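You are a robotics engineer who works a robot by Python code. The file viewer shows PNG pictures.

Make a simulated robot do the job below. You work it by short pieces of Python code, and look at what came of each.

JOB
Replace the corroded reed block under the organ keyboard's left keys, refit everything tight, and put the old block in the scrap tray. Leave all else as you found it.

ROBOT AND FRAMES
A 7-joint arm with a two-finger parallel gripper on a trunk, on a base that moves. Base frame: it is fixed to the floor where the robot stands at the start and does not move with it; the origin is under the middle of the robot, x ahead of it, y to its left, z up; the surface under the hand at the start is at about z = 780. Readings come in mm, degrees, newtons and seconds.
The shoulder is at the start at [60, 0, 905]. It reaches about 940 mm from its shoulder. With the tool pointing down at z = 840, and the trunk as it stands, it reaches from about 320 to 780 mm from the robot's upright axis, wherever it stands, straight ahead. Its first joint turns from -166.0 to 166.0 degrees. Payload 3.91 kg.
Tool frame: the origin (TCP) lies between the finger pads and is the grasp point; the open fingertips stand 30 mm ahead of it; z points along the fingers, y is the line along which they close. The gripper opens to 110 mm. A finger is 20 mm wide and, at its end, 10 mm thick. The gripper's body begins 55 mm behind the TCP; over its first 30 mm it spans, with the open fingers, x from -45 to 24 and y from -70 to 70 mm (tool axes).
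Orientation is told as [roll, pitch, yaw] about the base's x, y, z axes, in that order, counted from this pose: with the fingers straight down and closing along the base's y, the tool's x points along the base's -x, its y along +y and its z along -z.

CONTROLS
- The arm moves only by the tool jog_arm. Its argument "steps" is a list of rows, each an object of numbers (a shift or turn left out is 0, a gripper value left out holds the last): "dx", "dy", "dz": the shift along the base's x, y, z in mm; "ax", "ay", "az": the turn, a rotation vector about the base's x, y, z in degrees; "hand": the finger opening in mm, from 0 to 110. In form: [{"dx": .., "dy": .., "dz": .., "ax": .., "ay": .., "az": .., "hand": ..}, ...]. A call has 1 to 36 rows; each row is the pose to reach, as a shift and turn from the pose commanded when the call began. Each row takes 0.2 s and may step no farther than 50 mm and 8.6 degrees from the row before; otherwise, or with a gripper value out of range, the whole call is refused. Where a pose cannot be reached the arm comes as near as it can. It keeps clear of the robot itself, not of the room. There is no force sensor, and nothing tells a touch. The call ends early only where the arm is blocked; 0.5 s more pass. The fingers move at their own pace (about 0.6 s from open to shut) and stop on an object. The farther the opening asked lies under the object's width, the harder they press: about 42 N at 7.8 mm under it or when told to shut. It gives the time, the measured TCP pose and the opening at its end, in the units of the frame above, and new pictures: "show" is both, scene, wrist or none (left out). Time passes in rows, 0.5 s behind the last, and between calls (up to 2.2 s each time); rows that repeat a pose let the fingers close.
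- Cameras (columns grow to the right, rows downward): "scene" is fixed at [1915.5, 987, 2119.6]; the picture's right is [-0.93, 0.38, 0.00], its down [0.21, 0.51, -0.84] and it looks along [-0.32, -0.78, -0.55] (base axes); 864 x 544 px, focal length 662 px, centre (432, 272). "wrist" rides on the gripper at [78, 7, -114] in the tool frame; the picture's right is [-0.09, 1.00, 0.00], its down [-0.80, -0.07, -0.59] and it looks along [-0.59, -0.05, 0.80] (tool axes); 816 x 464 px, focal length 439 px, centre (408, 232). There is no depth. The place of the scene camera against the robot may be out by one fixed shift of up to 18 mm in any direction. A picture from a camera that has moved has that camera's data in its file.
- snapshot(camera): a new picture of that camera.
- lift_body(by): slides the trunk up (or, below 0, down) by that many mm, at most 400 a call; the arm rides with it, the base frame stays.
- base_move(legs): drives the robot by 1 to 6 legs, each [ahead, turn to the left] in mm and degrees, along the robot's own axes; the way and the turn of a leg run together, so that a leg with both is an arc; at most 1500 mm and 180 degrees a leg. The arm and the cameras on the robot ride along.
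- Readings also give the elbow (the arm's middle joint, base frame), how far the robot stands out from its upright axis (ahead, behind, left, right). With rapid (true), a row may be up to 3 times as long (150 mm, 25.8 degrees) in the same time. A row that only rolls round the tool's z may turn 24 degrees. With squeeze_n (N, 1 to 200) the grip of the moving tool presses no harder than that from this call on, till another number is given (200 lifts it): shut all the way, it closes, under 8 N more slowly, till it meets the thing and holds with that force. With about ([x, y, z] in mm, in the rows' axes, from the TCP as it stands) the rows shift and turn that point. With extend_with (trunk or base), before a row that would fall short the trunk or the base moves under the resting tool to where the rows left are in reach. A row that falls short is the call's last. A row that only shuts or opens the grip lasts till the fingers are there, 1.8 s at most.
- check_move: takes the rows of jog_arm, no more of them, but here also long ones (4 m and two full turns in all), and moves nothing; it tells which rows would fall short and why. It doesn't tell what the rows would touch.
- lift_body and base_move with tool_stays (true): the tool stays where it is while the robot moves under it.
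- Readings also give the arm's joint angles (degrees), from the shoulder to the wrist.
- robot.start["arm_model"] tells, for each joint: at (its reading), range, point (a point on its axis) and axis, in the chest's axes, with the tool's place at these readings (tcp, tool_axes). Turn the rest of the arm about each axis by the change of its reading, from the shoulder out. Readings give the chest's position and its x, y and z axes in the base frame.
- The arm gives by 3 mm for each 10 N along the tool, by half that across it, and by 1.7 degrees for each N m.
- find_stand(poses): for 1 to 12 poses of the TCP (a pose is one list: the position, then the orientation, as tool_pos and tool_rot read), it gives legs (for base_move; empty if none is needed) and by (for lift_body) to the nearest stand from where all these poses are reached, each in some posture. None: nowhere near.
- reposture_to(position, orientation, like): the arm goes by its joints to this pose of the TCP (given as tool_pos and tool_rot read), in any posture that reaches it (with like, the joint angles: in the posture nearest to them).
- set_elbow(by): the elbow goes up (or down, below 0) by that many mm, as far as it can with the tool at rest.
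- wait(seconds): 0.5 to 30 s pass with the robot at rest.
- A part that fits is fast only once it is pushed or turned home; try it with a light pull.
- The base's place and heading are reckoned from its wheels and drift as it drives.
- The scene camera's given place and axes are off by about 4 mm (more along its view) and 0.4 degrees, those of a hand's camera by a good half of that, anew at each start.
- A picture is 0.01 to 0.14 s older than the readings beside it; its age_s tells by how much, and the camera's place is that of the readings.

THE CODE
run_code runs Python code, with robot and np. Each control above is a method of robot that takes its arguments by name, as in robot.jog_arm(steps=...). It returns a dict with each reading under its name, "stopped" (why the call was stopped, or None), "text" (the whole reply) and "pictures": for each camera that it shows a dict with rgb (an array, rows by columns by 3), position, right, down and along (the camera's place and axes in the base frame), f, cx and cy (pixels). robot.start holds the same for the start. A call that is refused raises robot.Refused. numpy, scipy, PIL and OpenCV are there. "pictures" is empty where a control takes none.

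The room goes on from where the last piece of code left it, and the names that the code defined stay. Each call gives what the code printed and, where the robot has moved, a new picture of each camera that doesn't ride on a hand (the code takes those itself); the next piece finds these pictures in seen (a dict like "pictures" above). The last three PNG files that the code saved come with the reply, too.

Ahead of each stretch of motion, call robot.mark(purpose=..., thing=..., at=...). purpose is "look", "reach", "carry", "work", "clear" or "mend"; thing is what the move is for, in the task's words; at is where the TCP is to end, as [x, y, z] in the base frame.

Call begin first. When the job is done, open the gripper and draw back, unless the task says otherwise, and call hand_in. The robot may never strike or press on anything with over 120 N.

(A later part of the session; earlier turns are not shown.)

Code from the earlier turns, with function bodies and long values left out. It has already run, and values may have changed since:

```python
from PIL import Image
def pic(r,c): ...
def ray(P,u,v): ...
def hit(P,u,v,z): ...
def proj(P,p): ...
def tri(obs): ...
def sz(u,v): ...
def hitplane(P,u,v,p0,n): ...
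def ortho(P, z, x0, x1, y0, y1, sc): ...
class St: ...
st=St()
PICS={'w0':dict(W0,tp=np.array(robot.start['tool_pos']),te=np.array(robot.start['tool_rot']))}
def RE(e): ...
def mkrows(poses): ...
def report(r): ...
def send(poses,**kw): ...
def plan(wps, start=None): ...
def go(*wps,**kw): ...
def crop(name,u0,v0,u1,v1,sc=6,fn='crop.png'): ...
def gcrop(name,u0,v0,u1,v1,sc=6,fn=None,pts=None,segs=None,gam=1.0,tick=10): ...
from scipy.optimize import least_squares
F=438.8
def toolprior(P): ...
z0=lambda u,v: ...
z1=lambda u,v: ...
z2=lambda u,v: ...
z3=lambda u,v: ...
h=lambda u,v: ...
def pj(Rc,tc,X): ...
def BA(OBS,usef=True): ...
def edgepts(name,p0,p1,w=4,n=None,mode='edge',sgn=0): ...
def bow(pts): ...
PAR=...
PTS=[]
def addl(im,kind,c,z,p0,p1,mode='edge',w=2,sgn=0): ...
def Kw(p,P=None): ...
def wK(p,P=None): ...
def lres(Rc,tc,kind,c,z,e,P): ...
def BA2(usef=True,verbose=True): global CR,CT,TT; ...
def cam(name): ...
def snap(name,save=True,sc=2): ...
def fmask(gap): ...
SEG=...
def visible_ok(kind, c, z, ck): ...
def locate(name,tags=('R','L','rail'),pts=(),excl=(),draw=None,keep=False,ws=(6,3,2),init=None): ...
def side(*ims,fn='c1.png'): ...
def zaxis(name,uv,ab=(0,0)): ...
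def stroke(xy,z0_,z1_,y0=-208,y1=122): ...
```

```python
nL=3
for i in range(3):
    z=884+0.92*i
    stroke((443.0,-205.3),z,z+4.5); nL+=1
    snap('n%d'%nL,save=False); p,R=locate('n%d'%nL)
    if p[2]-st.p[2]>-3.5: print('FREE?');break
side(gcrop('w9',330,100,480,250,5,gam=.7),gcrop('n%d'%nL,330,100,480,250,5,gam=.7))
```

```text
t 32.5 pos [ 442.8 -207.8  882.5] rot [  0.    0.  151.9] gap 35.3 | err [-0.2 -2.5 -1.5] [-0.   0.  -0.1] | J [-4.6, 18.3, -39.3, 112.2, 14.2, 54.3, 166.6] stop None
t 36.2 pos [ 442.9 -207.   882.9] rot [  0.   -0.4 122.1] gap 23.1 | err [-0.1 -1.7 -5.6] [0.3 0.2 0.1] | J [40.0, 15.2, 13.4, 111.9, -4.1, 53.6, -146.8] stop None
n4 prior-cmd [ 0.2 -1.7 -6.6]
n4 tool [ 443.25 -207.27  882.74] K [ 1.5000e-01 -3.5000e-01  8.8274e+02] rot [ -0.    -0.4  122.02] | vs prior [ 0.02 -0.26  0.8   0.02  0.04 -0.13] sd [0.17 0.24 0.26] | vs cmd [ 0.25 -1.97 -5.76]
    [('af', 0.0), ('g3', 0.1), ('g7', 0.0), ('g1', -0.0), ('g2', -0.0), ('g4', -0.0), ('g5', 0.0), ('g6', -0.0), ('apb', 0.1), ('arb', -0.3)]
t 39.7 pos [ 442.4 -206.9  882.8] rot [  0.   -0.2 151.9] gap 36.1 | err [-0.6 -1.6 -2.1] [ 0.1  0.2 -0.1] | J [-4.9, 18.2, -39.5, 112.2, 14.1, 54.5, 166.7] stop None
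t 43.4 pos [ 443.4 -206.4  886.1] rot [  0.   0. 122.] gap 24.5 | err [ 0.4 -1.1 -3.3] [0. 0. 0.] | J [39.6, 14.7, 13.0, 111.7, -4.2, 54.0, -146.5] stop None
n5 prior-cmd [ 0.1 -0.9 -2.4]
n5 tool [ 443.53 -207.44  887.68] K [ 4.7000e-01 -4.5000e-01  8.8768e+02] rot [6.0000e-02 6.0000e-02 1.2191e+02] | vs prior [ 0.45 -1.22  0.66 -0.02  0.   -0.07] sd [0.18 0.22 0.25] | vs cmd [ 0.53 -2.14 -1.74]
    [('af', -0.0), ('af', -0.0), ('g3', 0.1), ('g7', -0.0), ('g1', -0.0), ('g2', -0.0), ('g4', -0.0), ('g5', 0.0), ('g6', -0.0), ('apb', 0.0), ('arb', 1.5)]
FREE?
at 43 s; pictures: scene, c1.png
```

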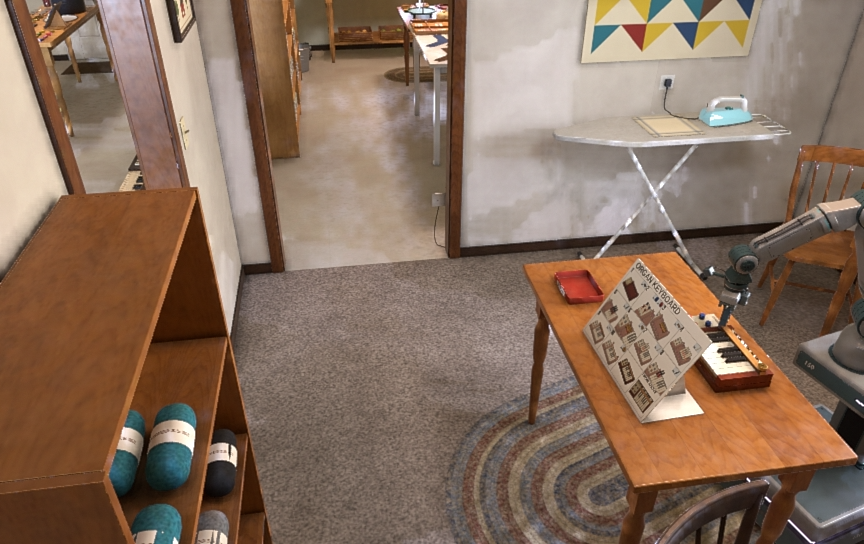

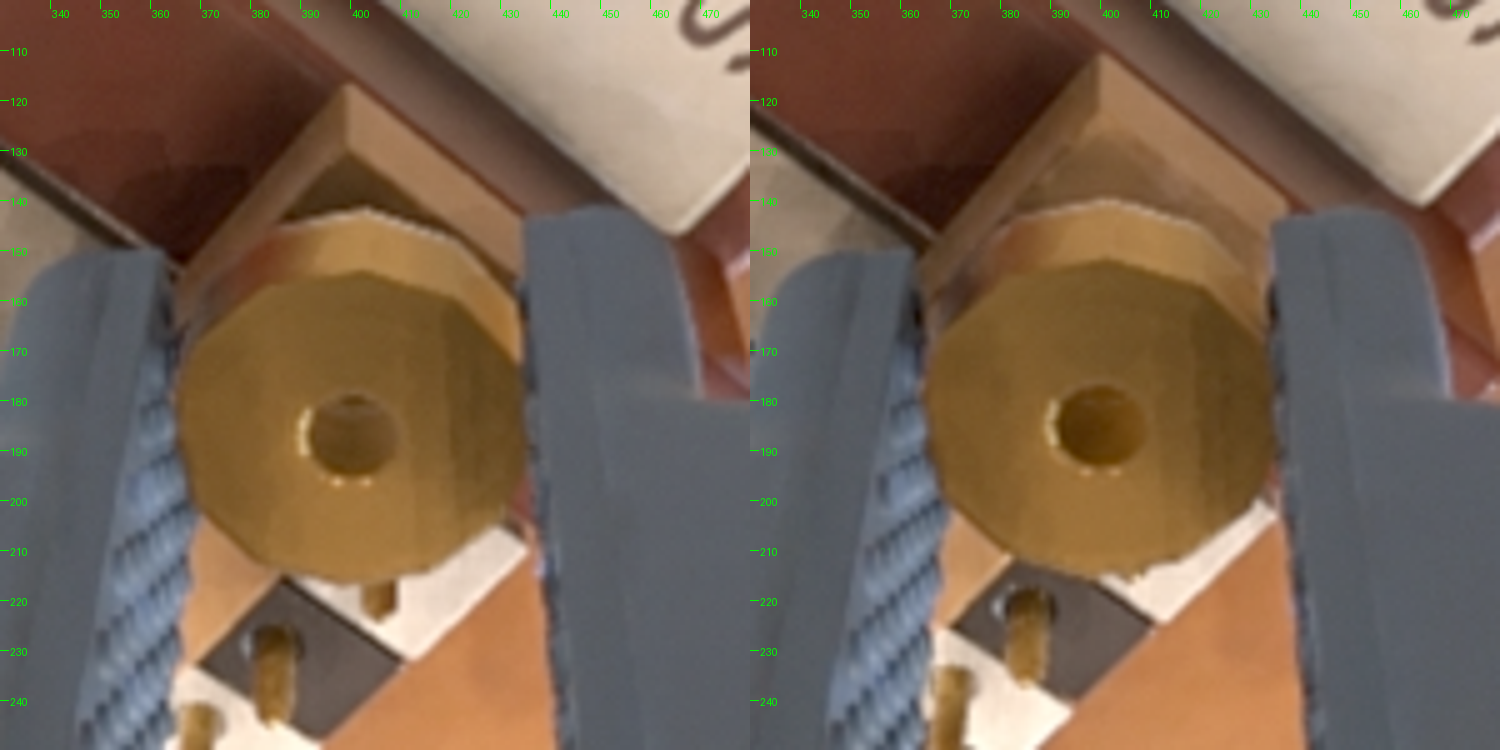

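```python
def hline(obs):
    def res(x):
        r=[]
        for k,e in obs:
            C=cam(k);Rc=np.stack([C['right'],C['down'],C['along']],1)
            A=(Kw([x[0],0,x[2]])-C['position'])@Rc;B=(Kw([x[0]+100*x[1],100,x[2]])-C['position'])@Rc;n=np.cross(A,B);n/=np.hypot(n[0],n[1])
            r.append((e[:,0]-408)*n[0]+(e[:,1]-232)*n[1]+F*n[2])
        return np.concatenate(r)
    s=least_squares(res,[0,0,780],loss='soft_l1',f_scale=0.4);return s.x.round(3),np.median(np.abs(s.fun)).round(2)
print(hline([('w0',edgepts('w0',h(1060,152),h(1600,226),mode='dark',w=2)),('w1',edgepts('w1',h(60,630),h(520,240),mode='dark',w=2)),('w2',edgepts('w2',h(781,465),h(793,555),mode='dark',w=2)),('w3',edgepts('w3',h(1200,213),h(1620,179),mode='dark',w=2)),('w4',edgepts('w4',h(1260,130),h(1620,12),mode='dark',w=2))]))
for k,uv in [('w3',h(5,555)),('w3',h(1625,446)),('w1',h(0,368)),('w1',h(333,0)),('w1',h(0,637)),('w1',h(118,700)),('w0',h(1612,240)),('w0',h(1412,515)),('w2',h(1396,427)),('w1',h(1100,445)),('w1',h(1630,145)),('w2',h(1490,652)),('w2',h(1625,645))]: print(k,wK(hit(cam(k),*uv,780)).round())
for uv in [(445,530),(365,585),(465,538)]: print('blk',wK(hit(cam('w1'),*h(*uv),795)).round())
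def intool(uv,z):
    d=CR@np.array([(uv[0]-408)/F,(uv[1]-232)/F,1]);return CT+d*(z-CT[2])/d[2]
print(intool((400.3,185.0),20),intool((400.3,185.0),21))
```

```text
(array([-20.932,   0.   , 779.045]), np.float64(0.08))
w3 [-115.  310.  780.]
w3 [-116. -271.  780.]
w1 [-119. -354.  780.]
w1 [-119. -109.  780.]
w1 [ -37. -534.  780.]
w1 [  31. -535.  780.]
w0 [-18. 497. 780.]
w0 [137. 494. 780.]
w2 [ 222. -126.  780.]
w1 [212.  20. 780.]
w1 [206. 243. 780.]
w2 [ 307. -264.  780.]
w2 [ 369. -264.  780.]
blk [  56. -256.  795.]
blk [  55. -319.  795.]
blk [  65. -253.  795.]
[-0.49635036 -0.02073101 20.        ] [-1.07504206 -0.09489011 21.        ]
at 43 s; pictures: none, as the robot has not moved
```

```python
OFF=np.array([0.5,-2.1,-1.6])
PSI=PAR['psi']
def K(a,b,z): return Kw([a,b,z])-OFF
robot.mark(purpose='carry',thing='left thumb nut',at=Kw([-65,-135,813]).tolist())
go((K(0,0,902),122,0,10),(K(-15,-30,908),105,0,25),(K(-62,-128,880),40,0,25),(K(-65,-135,830),10,0,25),(K(-65,-135,818),2,0,12))
snap('a1');locate('a1',draw='c1.png')
```

```text
t 47.5 pos [ 349.4 -323.   818.3] rot [0.1 0.1 1.9] gap 24.5 | err [ 1.3 -2.  -1.3] [ 0.1  0.1 -0.1] | J [38.8, 20.6, -11.1, 116.6, 5.5, 43.5, -55.1] stop None
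a1 prior-cmd [ 0.8 -2.2 -1.4]
a1 tool [ 348.85 -323.23  818.2 ] K [ -64.69 -135.07  818.2 ] rot [0.09 0.14 1.88] | vs prior [0. 0. 0. 0. 0. 0.] sd [1.5 1.5 1.5] | vs cmd [ 0.79 -2.24 -1.4 ]
    []
Traceback (most recent call last):
  File "code22", line 7, in <module>
    snap('a1');locate('a1',draw='c1.png')
               ~~~~~~^^^^^^^^^^^^^^^^^^^^
  File "code13", line 63, in locate
    if draw: gcrop(name,0,0,816,330,2,draw,pts=np.vstack([l[4] for l in L]),tick=50)
                                               ~~~~~~~~~^^^^^^^^^^^^^^^^^^^
ValueError: need at least one array to concatenate
at 47 s; pictures: scene, a1.png
```

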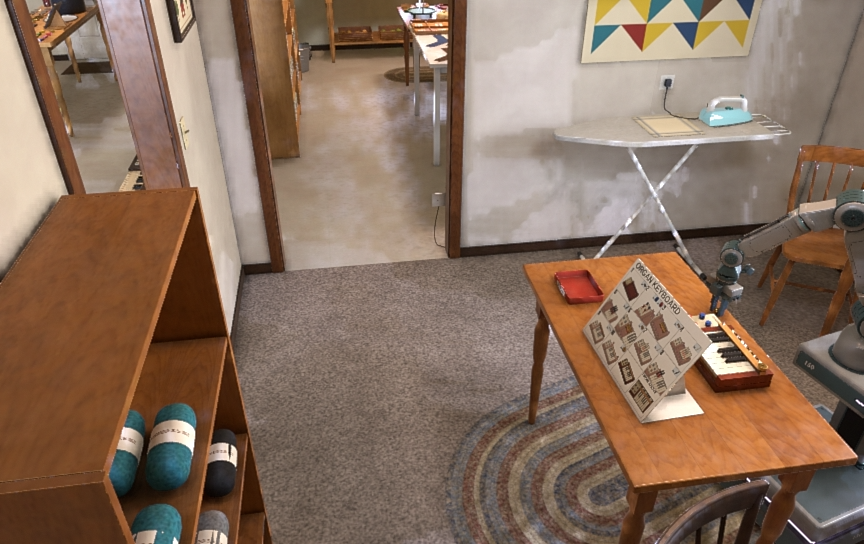

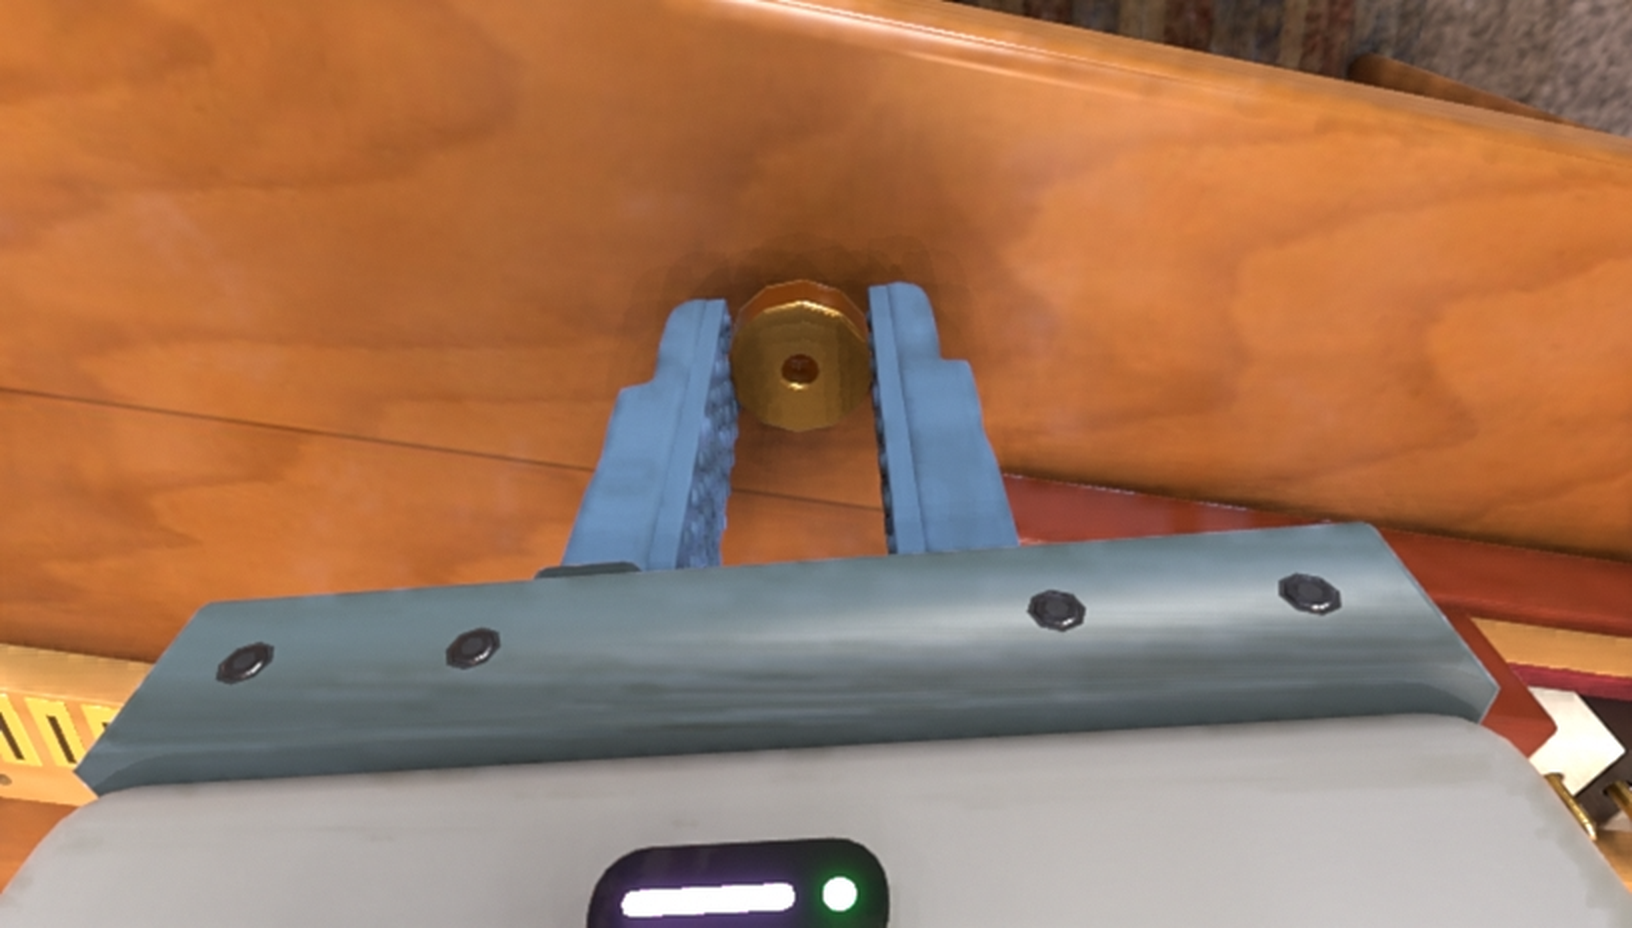

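```python
go((K(-65,-135,812.3),1,0,6))
snap('a2',save=False)
robot.mark(purpose='clear',thing='left thumb nut',at=Kw([-60,-125,900]).tolist())
go((None,None,38),(K(-65,-135,835),1,38,20),(K(-50,-115,920),-25,40,30))
snap('a3');locate('a3',draw='c1.png')
```

```text
t 48.1 pos [ 350.2 -323.1  813.2] rot [0.  0.3 1.1] gap 24.5 | err [ 2.1 -2.1 -0.7] [-0.   0.3  0.1] | J [38.7, 21.2, -11.1, 116.9, 5.7, 42.5, -54.5] stop None
a2 prior-cmd [ 0.9 -2.2 -1.8]
t 50.2 pos [ 371.1 -306.   921.3] rot [  0.   -0.2 -25. ] gap 40.6 | err [ 3.8 -1.  -0.3] [-0.1 -0.2  0. ] | J [30.9, 12.4, -15.7, 108.9, 3.9, 59.0, -23.3] stop None
a3 prior-cmd [ 3.3 -1.4 -0.7]
a3 tool [ 370.08 -305.34  921.15] K [ -48.21 -112.74  921.15] rot [  0.04  -0.16 -24.95] | vs prior [-0.5   1.11  0.29  0.02 -0.    0.06] sd [0.43 0.52 0.81] | vs cmd [ 2.77 -0.32 -0.45]
    [('af', 0.1), ('af', -0.0), ('g3', 0.0), ('g1', 0.0), ('g2', -0.0), ('arf', 0.0)]
at 50 s; pictures: scene, a3.png, c1.png
```

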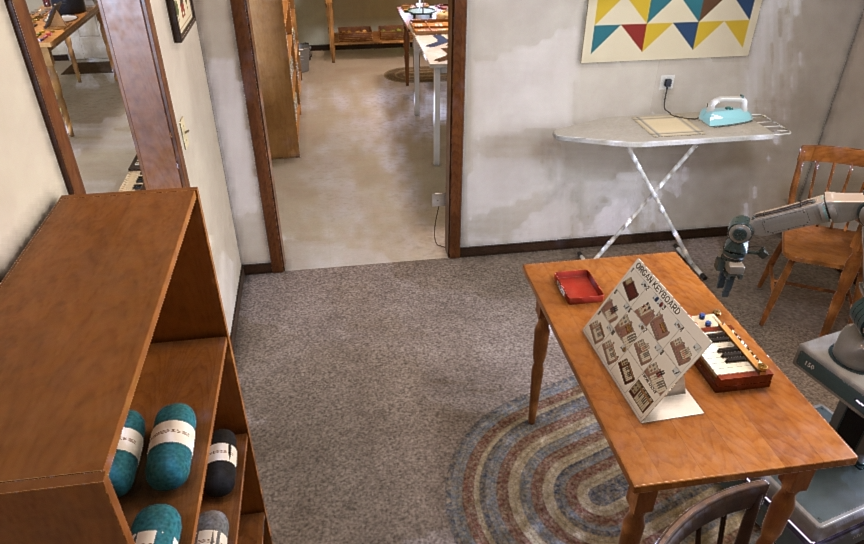

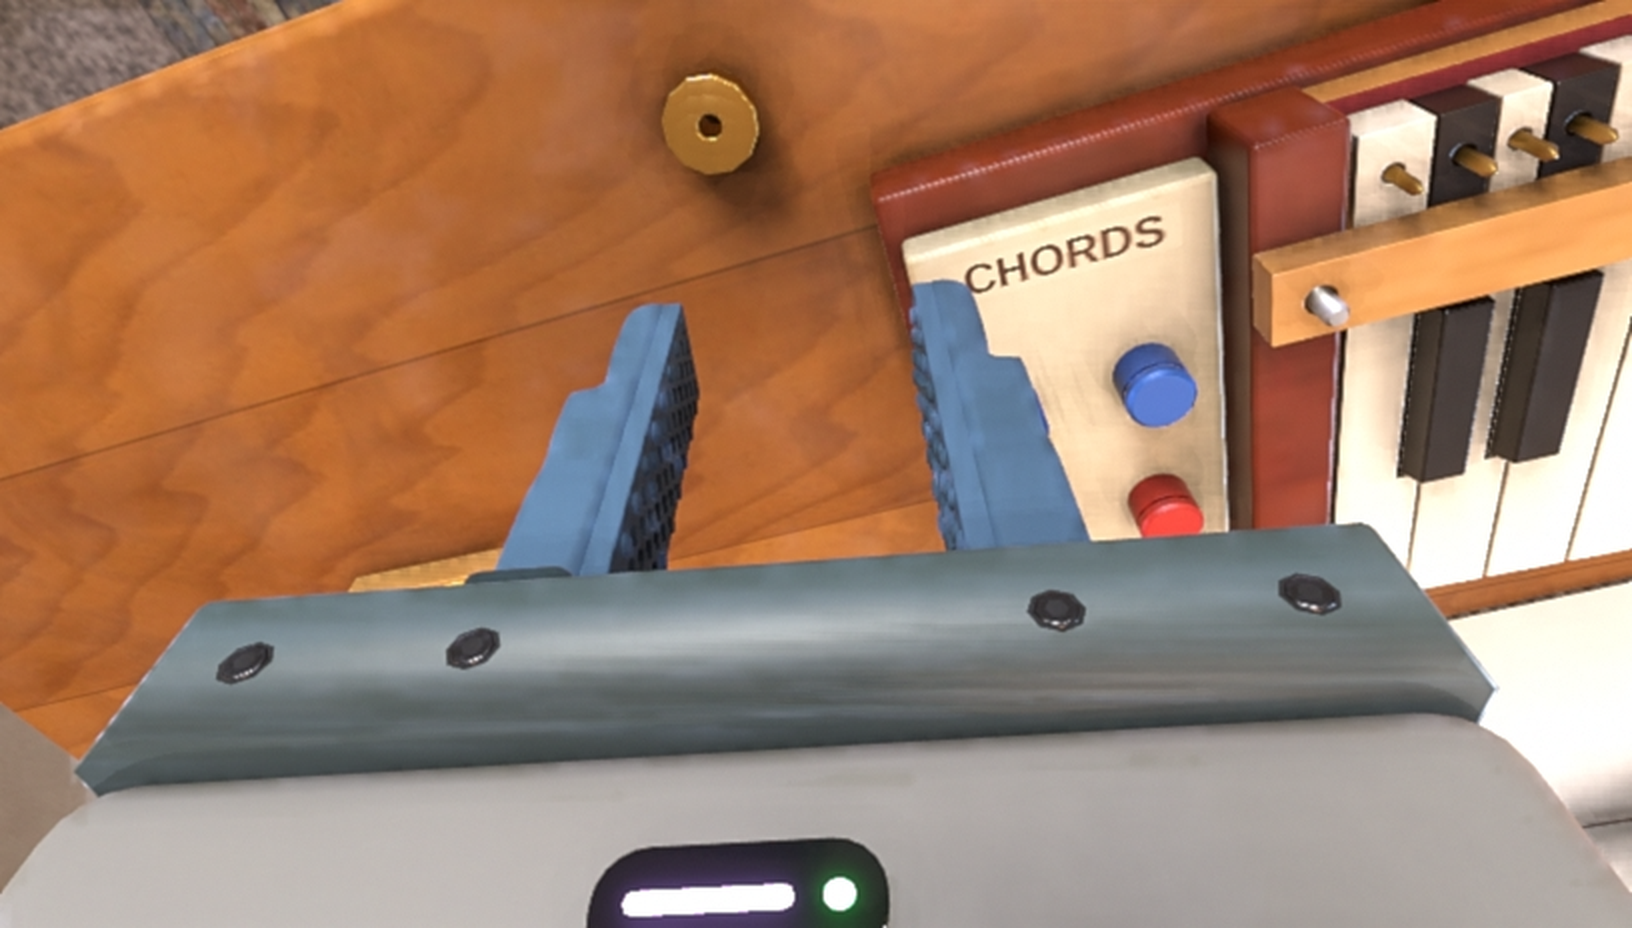

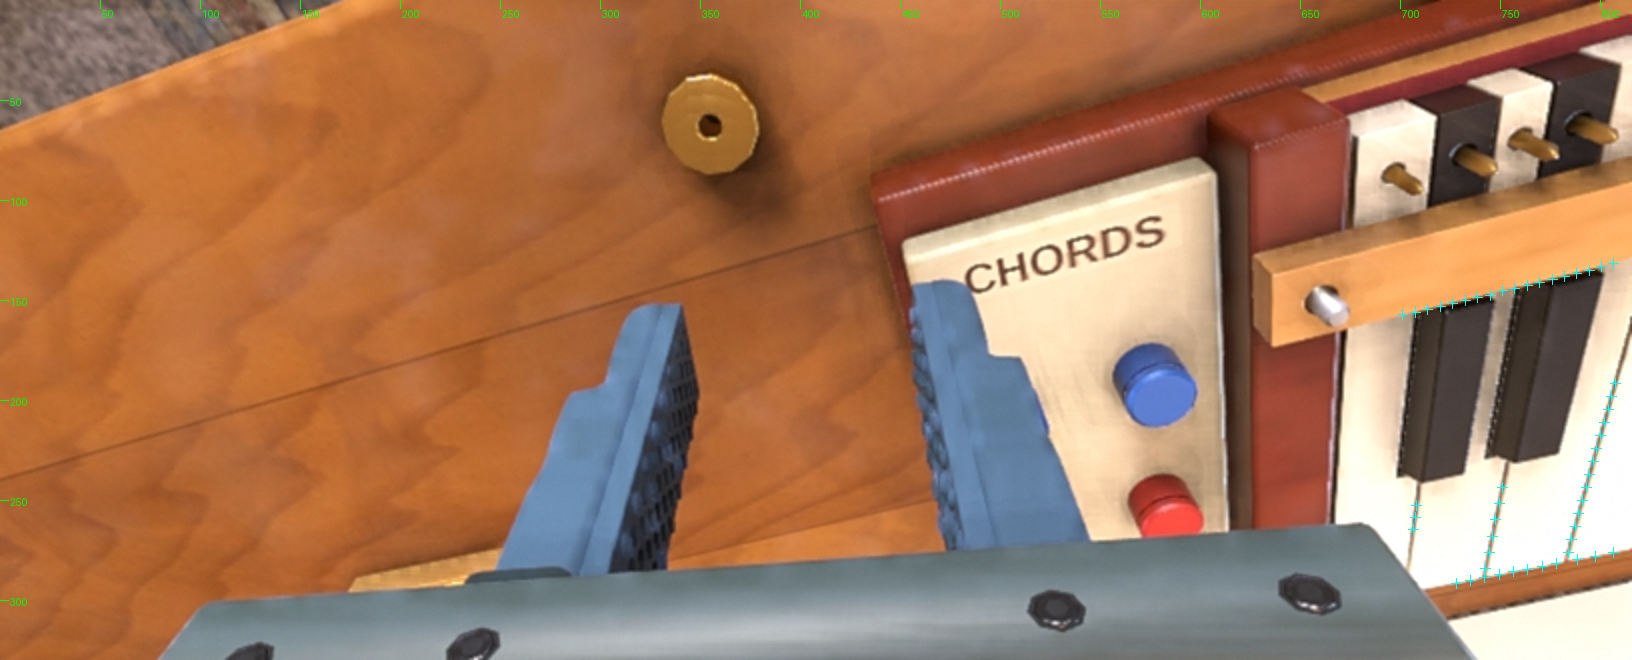

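```python
print('nut L at',wK(hit(cam('a3'),*h(710,126),792.3)).round(1))
robot.mark(purpose='reach',thing='right thumb nut of the key rail',at=Kw([0,212.3,880]).tolist())
go((K(0,190,925),-160,40,40,17),(K(0,212.3,905),-185,40,15,13),rapid=True)
snap('b1');locate('b1',draw='c1.png')
```

```text
nut L at [ -66.  -134.   792.3]
t 53.5 pos [ 4.901e+02 -7.000e-01  9.048e+02] rot [ -0.2   0.2 175. ] gap 40.6 | err [-1.9 -2.4 -1.8] [ 0.2 -0.2  0. ] | J [-32.4, 18.0, -41.4, 109.6, 14.9, 58.1, 169.2] stop None
b1 prior-cmd [-2.  -2.1 -1.3]
b1 tool [491.04  -1.73 905.42] K [ -1.16 210.67 905.42] rot [-9.0000e-02  2.0000e-01  1.7503e+02] | vs prior [ 1.03 -1.3   0.14 -0.04 -0.01 -0.01] sd [0.34 0.16 0.42] | vs cmd [-1.   -3.41 -1.18]
    [('g3', -0.0), ('g7', 0.0), ('arb', -0.0), ('ab', 0.0), ('ab', -0.0)]
at 54 s; pictures: scene, b1.png, c1.png
```

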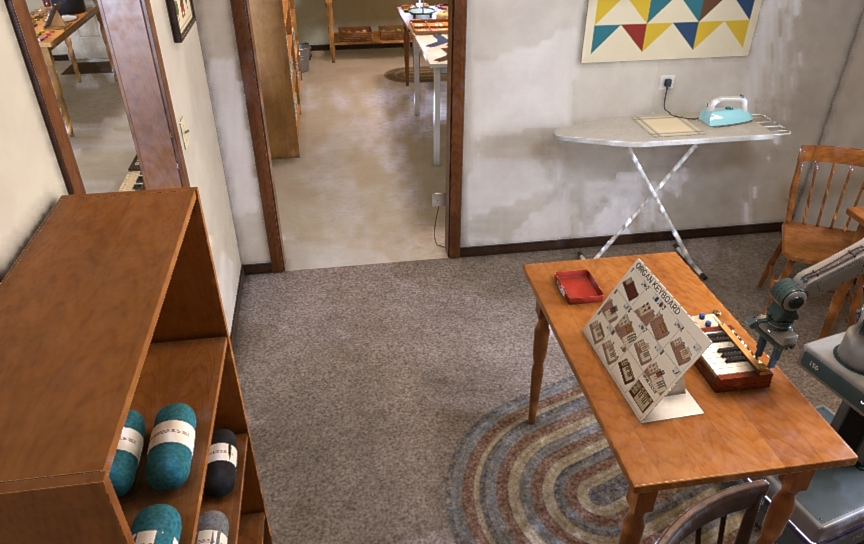

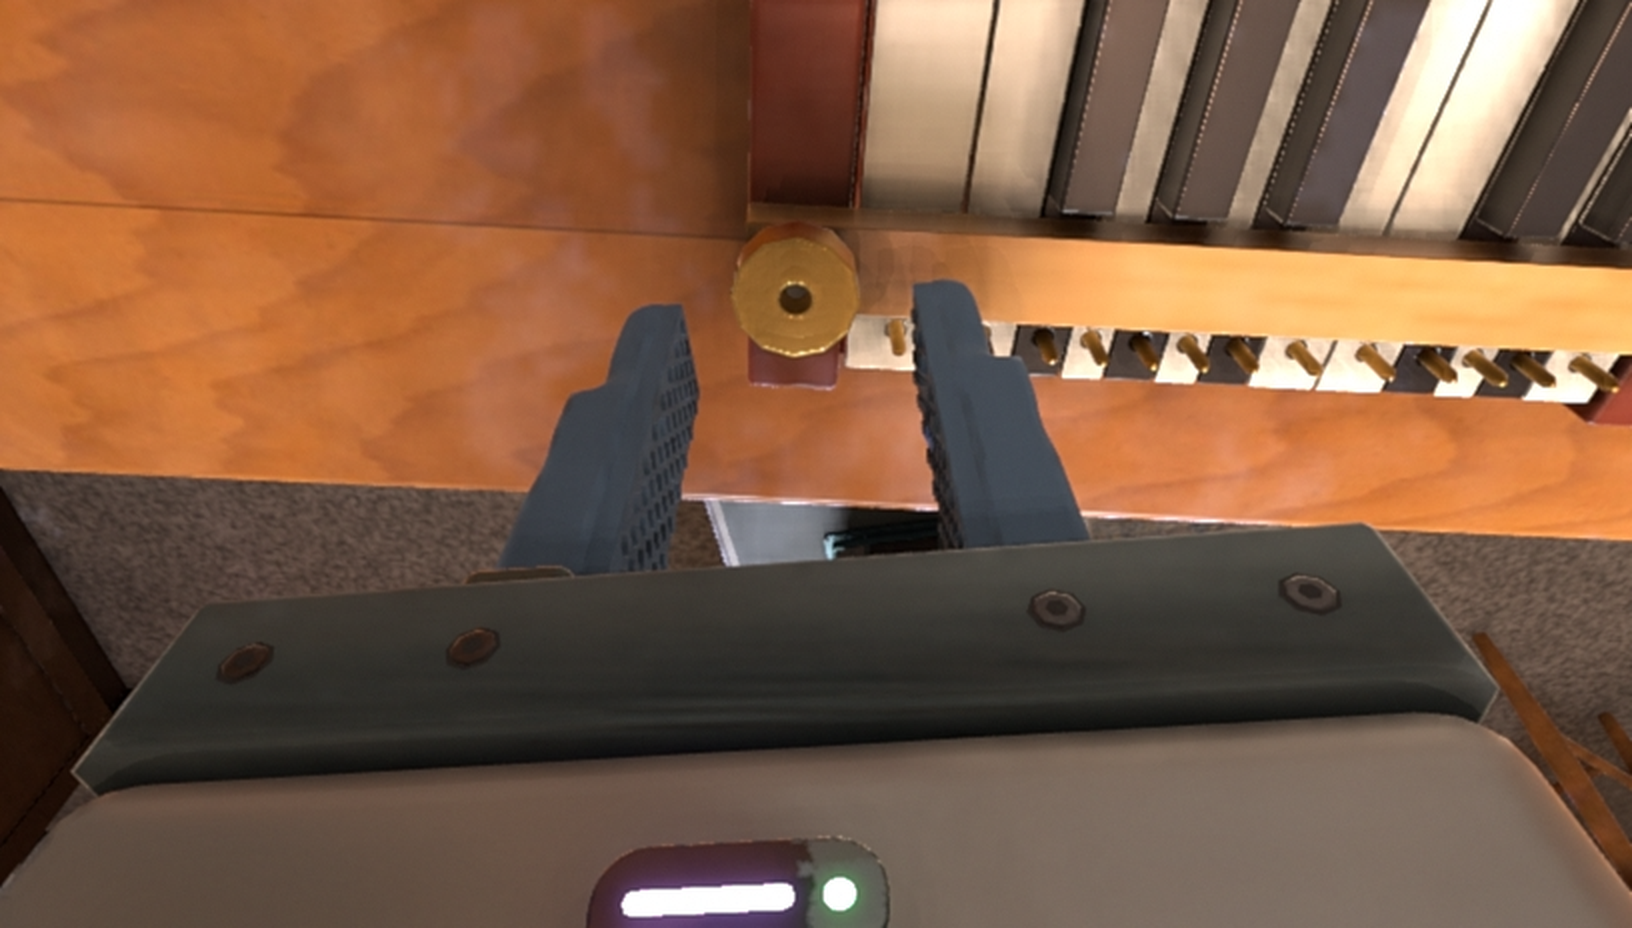

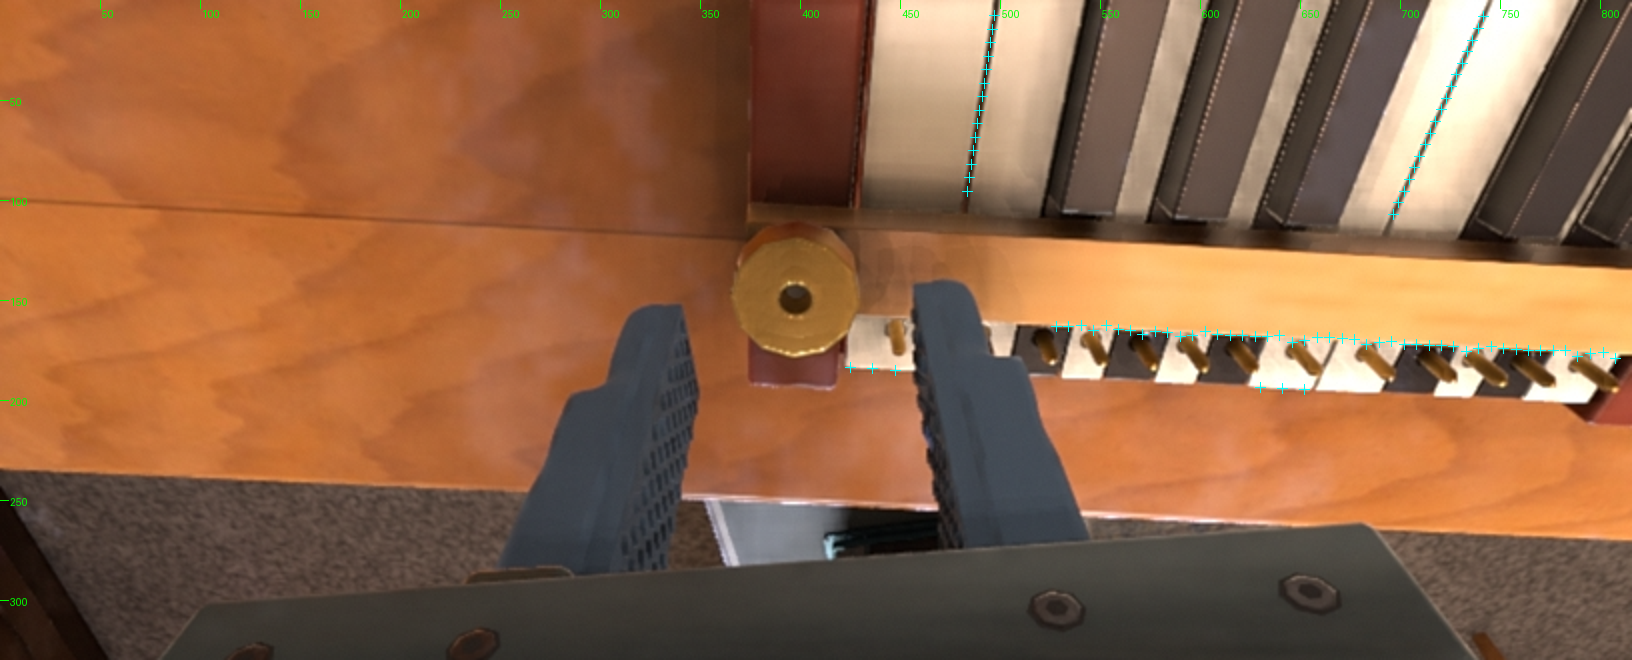

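```python
locate('b1',keep=True);PTS.append(('b1',('zero','bn2','zn'),h(795.5,297.5)))
locate('a3',keep=True);locate('w6',keep=True);locate('w5',keep=True)
for k,p,q in [('w0',h(1060,152),h(1600,226)),('w1',h(60,630),h(520,240)),('w3',h(1200,213),h(1620,179)),('w4',h(1260,130),h(1620,12)),('a3',h(10,475),h(610,302)),('a3',h(700,276),h(860,232)),('b1',h(10,201),h(700,237))]:
    addl(k,'b','aseam','zt',p,q,'dark')
PAR['aseam']=-20.9;PAR['zt']=779.
SEG+=[('b','aseam','zt',-330,-125,'dark','R'),('b','aseam','zt',250,480,'dark','R')]
BA2()
```

```text
b1 tool [491.04  -1.73 905.42] K [ -1.16 210.67 905.42] rot [-9.0000e-02  2.0000e-01  1.7503e+02] | vs prior [ 1.03 -1.3   0.14 -0.04 -0.01 -0.01] sd [0.34 0.16 0.42] | vs cmd [-1.   -3.41 -1.18]
    [('g3', -0.0), ('g7', 0.0), ('arb', -0.0), ('ab', 0.0), ('ab', -0.0)]
a3 tool [ 370.08 -305.34  921.15] K [ -48.21 -112.74  921.15] rot [  0.04  -0.16 -24.95] | vs prior [-0.5   1.11  0.29  0.02 -0.    0.06] sd [0.43 0.52 0.81] | vs cmd [ 2.77 -0.32 -0.45]
    [('af', 0.1), ('af', -0.0), ('g3', 0.0), ('g1', 0.0), ('g2', -0.0), ('arf', 0.0)]
w6 tool [ 443.89 -208.37  881.21] K [  1.03  -1.26 881.21] rot [-5.0000e-02  3.0000e-02  1.2207e+02] | vs prior [ 0.36 -0.13  0.03  0.09  0.   -0.06] sd [0.17 0.23 0.25] | vs cmd [ 0.69 -2.57 -1.29]
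    [('af', 0.0), ('g3', 0.1), ('g7', 0.0), ('g1', -0.0), ('g2', -0.0), ('g4', -0.0), ('g5', 0.0), ('g6', -0.0), ('apb', -0.0), ('arb', -0.1)]
w5 tool [ 443.61 -206.43  880.23] K [3.2000e-01 5.5000e-01 8.8023e+02] rot [  -0.2     0.21 -117.69] | vs prior [ 0.79  1.57 -0.17  0.02  0.1  -0.12] sd [0.15 0.18 0.25] | vs cmd [ 0.41 -0.83 -0.77]
    [('bpl', 0.9), ('apf', -0.2), ('apb', 0.1), ('bco', 0.0), ('abf', 0.2), ('arb', -0.0)]
mount [-0.6   2.61 -0.13 -0.05  0.12  0.22 -0.72  0.04] sd [0.29 0.25 0.94 0.05 0.07 0.11 0.15 0.89] cost 64.7
a3 [-0.21  0.61  0.06  0.02 -0.    0.05] tool [ 370.4 -305.8  920.9] -cmd [ 3.1 -0.8 -0.7]
b1 [ 0.35 -0.94  0.06 -0.04 -0.02  0.  ] tool [490.4  -1.4 905.3] -cmd [-1.7 -3.1 -1.3]
w0 [-1.03 -1.06 -0.36 -0.08  0.04 -0.02] tool [ 439.8  -54.8 1026.7] -cmd [-1.3 -0.7 -0.9]
w1 [-0.33  1.26 -0.29  0.04 -0.01  0.04] tool [ 446.  -200.8 1006.4] -cmd [-2.   4.2  1.4]
w2 [ 0.29  0.19 -0.07  0.02 -0.05 -0.04] tool [ 446.2 -200.1  952.7] -cmd [ 1.2 -0.1 -2.3]
w3 [ 0.72 -0.43  0.65 -0.01  0.    0.04] tool [ 444.9 -209.7  909.8] -cmd [ 0.9 -0.7 -2.2]
w4 [-0.52 -0.54  0.27  0.04  0.01  0.03] tool [ 442.4 -209.5  880.4] -cmd [-0.4 -2.7 -1.6]
w5 [ 0.47  1.12 -0.35  0.02  0.02 -0.07] tool [ 443.3 -206.9  880. ] -cmd [ 0.1 -1.3 -1. ]
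w6 [ 0.26 -0.2   0.02  0.03 -0.01 -0.03] tool [ 443.8 -208.4  881.2] -cmd [ 0.6 -2.6 -1.3]
{'ox': (443.12, 0.3), 'oy': (-207.09, 0.3), 'psi': (-13.31, 0.1), 'ab': (-30.97, 0.2), 'abf': (132.95, 0.9), 'abl': (26.54, 0.2), 'af': (126.42, 0.3), 'apb': (-25.74, 0.2), 'apf': (98.36, 0.3), 'apin': (-19.92, 0.2), 'arb': (-9.9, 0.2), 'ared': (74.42, 0.4), 'arf': (9.82, 0.2), 'aseam': (-20.99, 0.2), 'bC8': (199.7, 0.5), 'bb1': (-74.3, 0.3), 'bb2': (-34.49, 0.3), 'bco': (-10.72, 0.3), 'bn2': (212.52, 0.5), 'bpl': (-91.79, 0.3), 'g1': (35.77, 0.2), 'g2': (59.25, 0.2), 'g3': (82.76, 0.2), 'g4': (106.2, 0.3), 'g5': (129.71, 0.3), 'g6': (153.17, 0.4), 'g7': (176.65, 0.4), 'p0': (20.91, 0.2), 'p1': (35.64, 0.3), 'p3': (59.44, 0.3), 'p4': (74.14, 0.3), 'zb': (803.4, 1.8), 'zbb': (832.96, 1.1), 'zc': (833.8, 1.3), 'zn': (860.12, 1.0), 'zp': (817.95, 1.1), 'zpin': (842.4, 1.1), 'zr': (846.91, 1.0), 'zrb': (832.22, 1.2), 'zt': (779.09, 1.1), 'zw': (832.47, 1.0)}
  line w3 arb zr 0.14 0.66
  pt w0 ('abl', 'bb1', 'zbb') [-1.   0.5]
  pt w0 ('abl', 'bb2', 'zbb') [-1.3  0.8]
  pt w1 ('abl', 'bb2', 'zbb') [-0.3 -1.3]
[ 0.2  0.   0.4  0.9 -0.2  0.7 -1.4  1.3  1.4 -0.2  1.4 -0.2 -2.   0.9
  1.6 -0.7 -2.1  0.6]
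at 54 s; pictures: none, as the robot has not moved
```

```python
PSI=PAR['psi']
go((K(0.5,213,880),-178.5,38,10))
snap('b2',save=False);locate('b2',draw='c1.png')
```

```text
t 54.6 pos [491.1  -1.8 879.8] rot [-1.000e-01 -1.000e-01 -1.784e+02] gap 38.4 | err [-1.  -4.  -1.8] [0.1 0.1 0.1] | J [-31.8, 20.5, -41.3, 111.3, 17.5, 55.1, 160.4] stop None
b2 prior-cmd [-1.  -3.7 -1.5]
b2 tool [491.09  -2.31 880.4 ] K [-4.7000e-01  2.1033e+02  8.8040e+02] rot [-1.2000e-01 -2.0000e-02 -1.7848e+02] | vs prior [-0.08 -0.8   0.34 -0.02  0.02 -0.01] sd [0.3  0.1  0.39] | vs cmd [-1.06 -4.48 -1.2 ]
    [('g3', -0.0), ('g7', -0.0), ('arb', -0.0), ('ab', 0.0), ('ab', -0.0), ('aseam', 0.0)]
at 55 s; pictures: scene, c1.png
```

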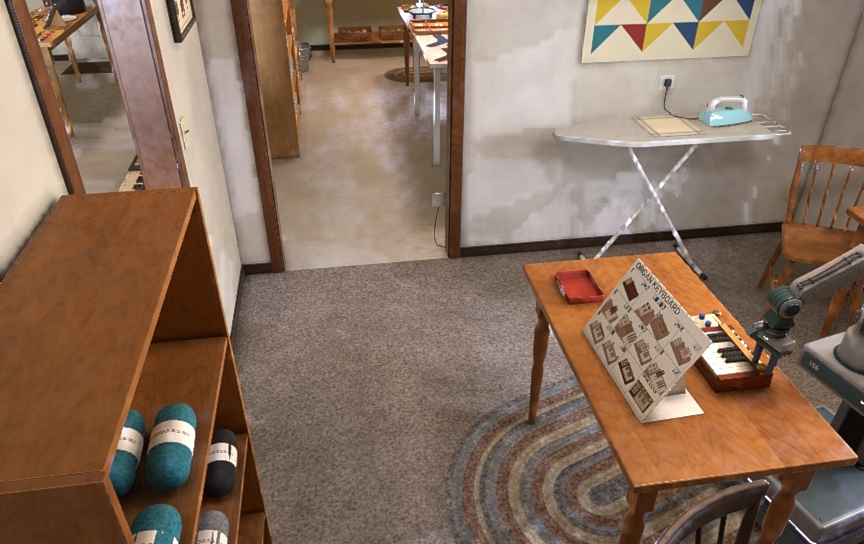

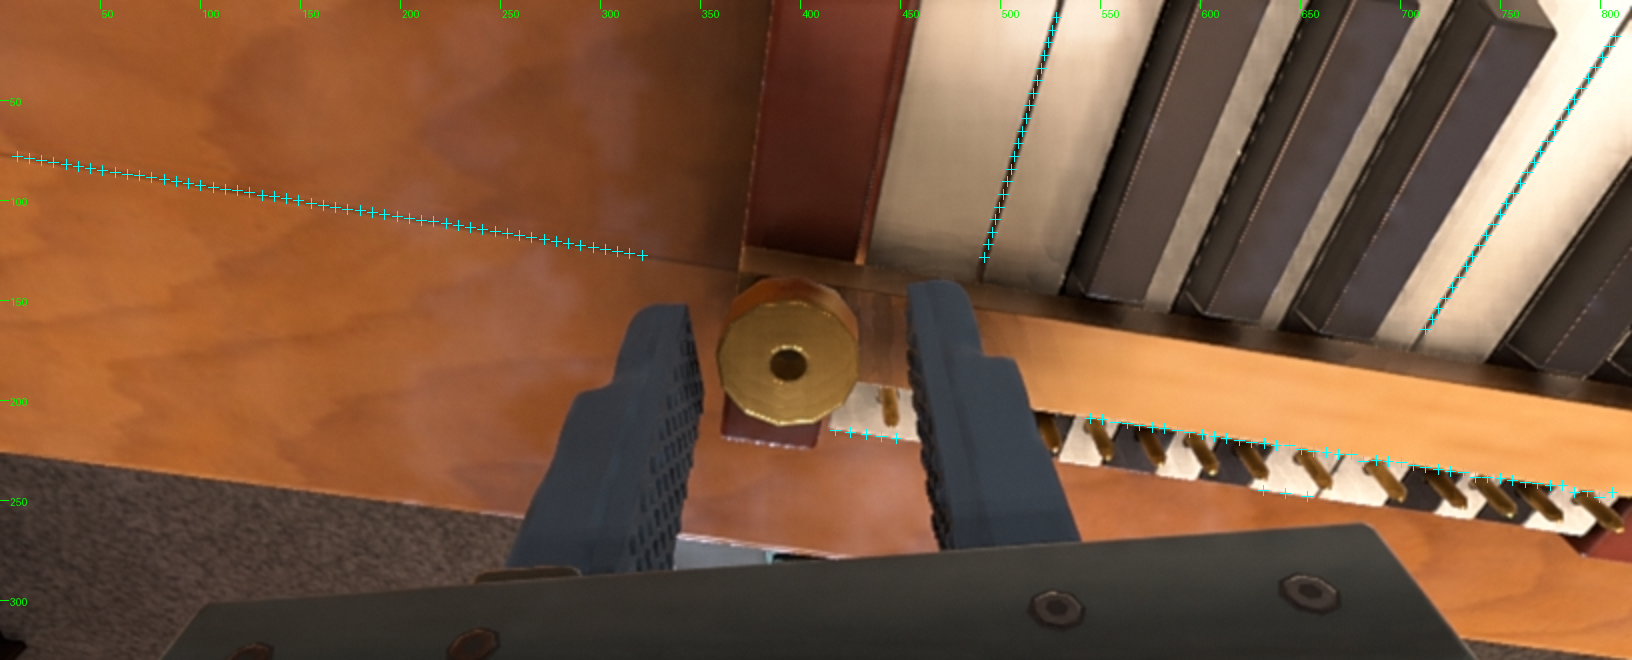

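```python
robot.mark(purpose='work',thing='right thumb nut: unscrew',at=Kw([0,212.5,885]).tolist())
xyR=K(0.8,214.8,0)[:2]
go(([*xyR,881.3],None,34),(None,None,0),([*xyR,881.6],-118.5,0,10,15),([*xyR,883],151.5,0,10,22.6))
snap('r1',save=False); p,R=locate('r1')
nR=1
for i in range(5):
    z=882.2+0.92*i
    stroke(xyR,z,z+(2 if i<2 else 4.5),-178.5,151.5); nR+=1
    snap('r%d'%nR,save=False); p,R=locate('r%d'%nR)
    if i>=2 and p[2]-st.p[2]>-3.2: print('FREE?');break
side(gcrop('r1',330,100,480,250,5,gam=.7),gcrop('r%d'%nR,330,100,480,250,5,gam=.7))
```

```text
t 59.1 pos [492.1   1.5 881. ] rot [2.000e-01 1.000e-01 1.518e+02] gap 23.0 | err [-0.8 -2.4 -2. ] [-0.2  0.   0.3] | J [13.4, 16.1, 14.6, 111.8, -4.7, 53.0, -148.2] stop None
r1 prior-cmd [-1.2 -2.9 -1.3]
r1 tool [ 4.9251e+02 -4.5000e-01  8.8093e+02] K [4.9000e-01 2.1247e+02 8.8093e+02] rot [  0.25   0.18 151.69] | vs prior [ 0.85 -1.42 -0.82 -0.03 -0.04 -0.04] sd [0.5  0.15 0.91] | vs cmd [-0.34 -4.3  -2.07]
    [('g7', 0.0), ('arb', 0.1), ('ab', -0.0), ('ab', 0.0), ('aseam', -0.0)]
t 63.0 pos [491.3   2.3 879.8] rot [-1.000e-01  2.000e-01 -1.786e+02] gap 36.3 | err [-1.6 -1.6 -2.4] [ 0.1 -0.2 -0.1] | J [-30.8, 20.0, -39.2, 111.3, 16.3, 54.6, 162.2] stop None
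t 66.7 pos [493.7   1.6 881.5] rot [  0.2   0.  151.5] gap 24.6 | err [ 0.8 -2.3 -2.7] [-0.2  0.1 -0. ] | J [11.9, 15.7, 12.9, 111.8, -4.0, 53.3, -148.6] stop None
r2 prior-cmd [-0.1 -2.4 -2.8]
r2 tool [ 4.9253e+02 -4.6000e-01  8.8122e+02] K [5.1000e-01 2.1246e+02 8.8122e+02] rot [2.3000e-01 3.0000e-02 1.5143e+02] | vs prior [-0.21 -1.88 -0.2  -0.03  0.01 -0.01] sd [0.49 0.15 0.89] | vs cmd [-0.32 -4.31 -2.98]
    [('g7', -0.0), ('arb', 0.0), ('ab', 0.0), ('ab', -0.0), ('aseam', -0.0)]
t 70.6 pos [493.5   2.  880. ] rot [-1.000e-01  3.000e-01 -1.784e+02] gap 35.5 | err [ 0.6 -1.9 -3.1] [ 0.1 -0.3  0.1] | J [-31.3, 20.1, -40.0, 111.2, 16.9, 54.8, 161.5] stop None
t 74.3 pos [492.5   2.1 882.7] rot [1.000e-01 0.000e+00 1.517e+02] gap 24.8 | err [-0.4 -1.8 -2.4] [-0.1  0.   0.2] | J [13.3, 15.5, 14.8, 112.1, -4.7, 53.2, -147.8] stop None
r3 prior-cmd [-0.3 -2.3 -2.2]
r3 tool [ 4.9266e+02 -4.4000e-01  8.8262e+02] K [6.3000e-01 2.1250e+02 8.8262e+02] rot [1.6000e-01 7.0000e-02 1.5157e+02] | vs prior [ 0.11 -1.97 -0.33 -0.04 -0.   -0.03] sd [0.49 0.15 0.9 ] | vs cmd [-0.2  -4.29 -2.5 ]
    [('g7', 0.1), ('arb', 0.0), ('ab', -0.0), ('ab', -0.0), ('aseam', 0.0)]
t 78.2 pos [492.    1.7 881.8] rot [ 1.000e-01  2.000e-01 -1.788e+02] gap 36.7 | err [-0.9 -2.2 -2.2] [-0.1 -0.2 -0.3] | J [-30.4, 19.7, -38.4, 111.2, 15.8, 54.6, 163.0] stop None
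t 81.9 pos [495.1   1.4 883.5] rot [1.000e-01 0.000e+00 1.518e+02] gap 23.2 | err [ 2.2 -2.5 -5. ] [-0.1  0.   0.3] | J [10.6, 14.8, 12.4, 112.1, -4.0, 53.5, -147.9] stop None
r4 prior-cmd [ 1.7 -2.8 -5.6]
r4 tool [ 4.9434e+02 -2.3000e-01  8.8412e+02] K [  2.22 213.1  884.12] rot [1.7000e-01 1.3000e-01 1.5159e+02] | vs prior [-0.22 -1.3   1.16 -0.12 -0.12 -0.18] sd [0.62 0.18 1.14] | vs cmd [ 1.49 -4.08 -4.42]
    [('g7', -0.0), ('arb', 1.0), ('ab', -0.1), ('ab', 1.4), ('aseam', -0.3)]
t 85.5 pos [491.4   2.  882.8] rot [   0.     0.3 -178.5] gap 36.3 | err [-1.5 -1.9 -2.2] [ 0.  -0.3  0. ] | J [-31.6, 19.7, -40.1, 111.2, 16.5, 55.1, 162.0] stop None
t 89.2 pos [493.6   2.1 887.5] rot [  0.2  -0.3 151.7] gap 24.8 | err [ 0.7 -1.8 -2. ] [-0.   0.4  0.2] | J [13.4, 16.3, 13.8, 110.2, -3.7, 54.9, -149.7] stop None
r5 prior-cmd [ 0.2 -1.1 -1.9]
r5 tool [4.9200e+02 6.9000e-01 8.8894e+02] K [-2.8000e-01  2.1345e+02  8.8894e+02] rot [ 2.1000e-01 -1.1000e-01  1.5158e+02] | vs prior [-1.05 -2.03  1.34 -0.08 -0.09 -0.11] sd [0.62 0.18 1.18] | vs cmd [-0.86 -3.16 -0.52]
    [('g7', -0.1), ('arb', 0.9), ('ab', -0.1), ('ab', 1.5), ('aseam', -0.2)]
FREE?
at 89 s; pictures: scene, c1.png
```

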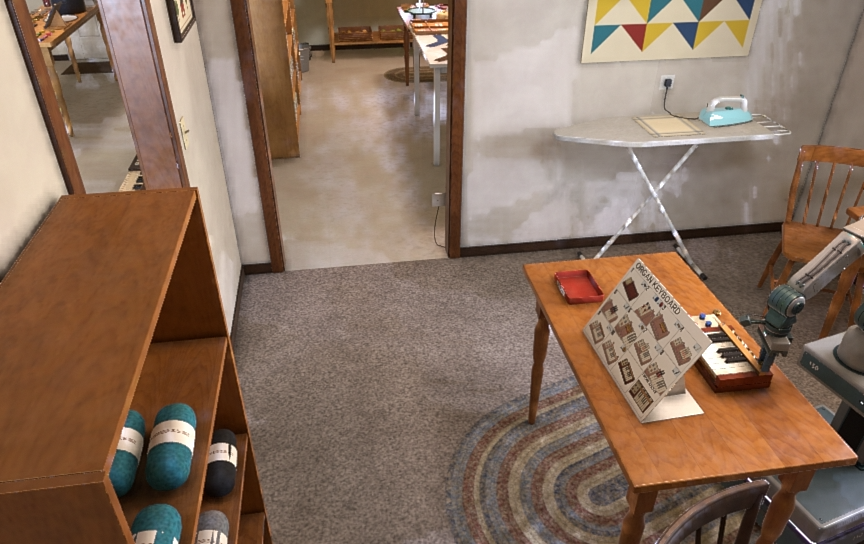

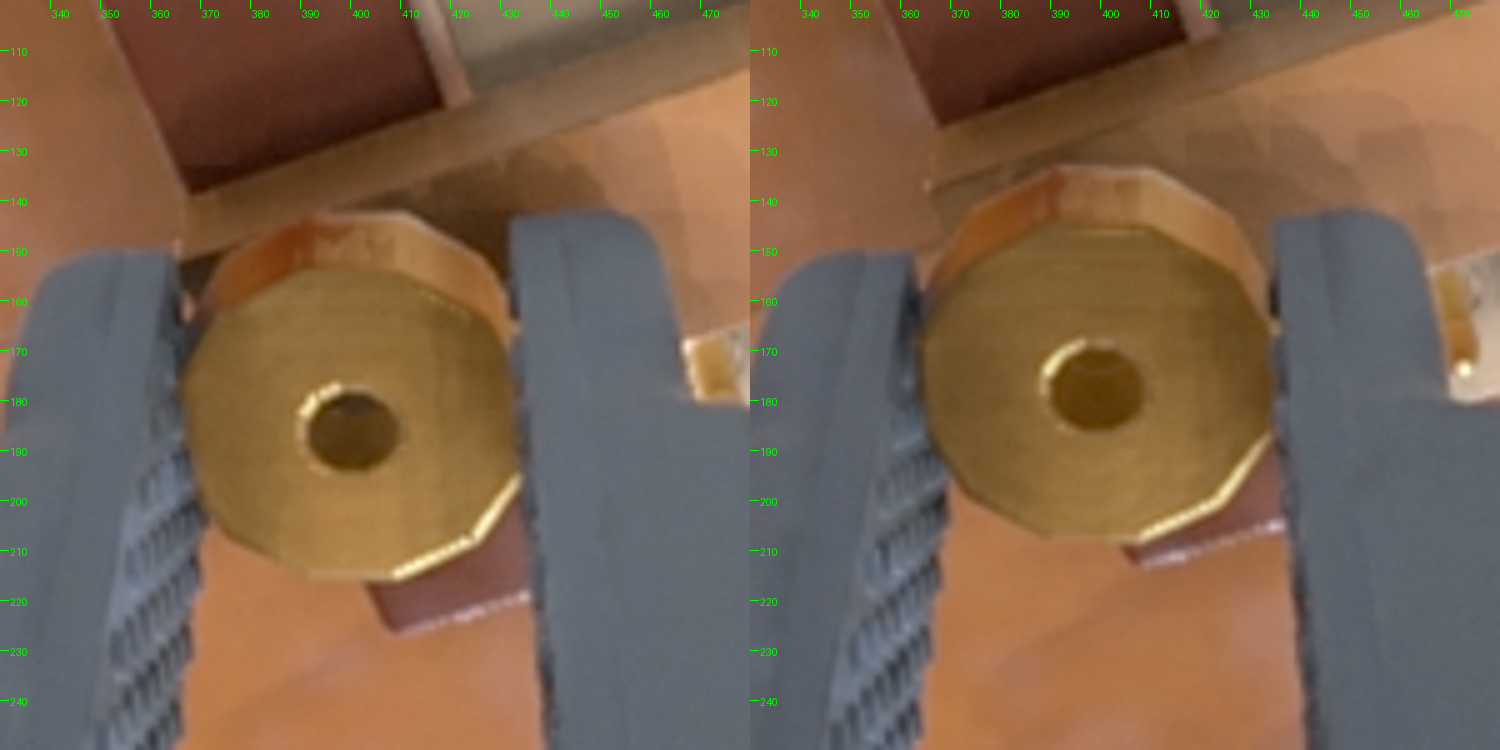

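```python
SEG=[s if s[1]!='aseam' else s[:6]+('T',) for s in SEG]
for k in('r3','r4','r5'): locate(k)
for k in('r3','r4','r5'):
    C=cam(k);Rc=np.stack([C['right'],C['down'],C['along']],1)
    q=pj(Rc,C['position'],Kw([[PAR['aseam'],255,PAR['zt']],[PAR['aseam'],330,PAR['zt']]]))
    e=edgepts(k,q[0],q[1],w=8,mode='dark');print(k,[wK(hit(C,*u,PAR['zt'])).round(1)[:2].tolist() for u in e[[0,len(e)//2,-1]]])
Image.fromarray(np.vstack([PICS[k]['rgb'][:320] for k in('r3','r4','r5')])).resize((1428,1680),Image.LANCZOS).save('c1.png')
```

```text
r3 tool [ 4.9264e+02 -4.5000e-01  8.8264e+02] K [6.2000e-01 2.1250e+02 8.8264e+02] rot [1.6000e-01 7.0000e-02 1.5158e+02] | vs prior [ 0.1  -1.97 -0.32 -0.04 -0.   -0.02] sd [0.61 0.15 1.06] | vs cmd [-0.21 -4.3  -2.48]
    [('g7', 0.1), ('arb', 0.0), ('ab', -0.0), ('ab', -0.0)]
r4 tool [ 4.9290e+02 -3.2000e-01  8.8341e+02] K [8.4000e-01 2.1268e+02 8.8341e+02] rot [ 2.0000e-02 -4.0000e-02  1.5198e+02] | vs prior [-1.66 -1.39  0.45  0.1  -0.03  0.21] sd [0.62 0.16 1.08] | vs cmd [ 0.05 -4.17 -5.13]
    [('g7', -0.0), ('arb', 0.1), ('ab', -0.1), ('ab', 0.1)]
r5 tool [4.9083e+02 5.7000e-01 8.8857e+02] K [ -1.38 213.07 888.57] rot [ 6.0000e-02 -2.7000e-01  1.5194e+02] | vs prior [-2.21 -2.15  0.98  0.13 -0.02  0.26] sd [0.61 0.16 1.11] | vs cmd [-2.02 -3.28 -0.89]
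    [('g7', -0.0), ('arb', 0.1), ('ab', -0.2), ('ab', 0.2)]
r3 [[-25.9, 255.7], [-20.9, 293.3], [-21.1, 330.0]]
r4 [[-21.5, 255.1], [-23.2, 293.8], [-23.7, 330.9]]
r5 [[-25.9, 255.6], [-23.0, 293.8], [-23.4, 330.8]]
at 89 s; pictures: c1.png
```

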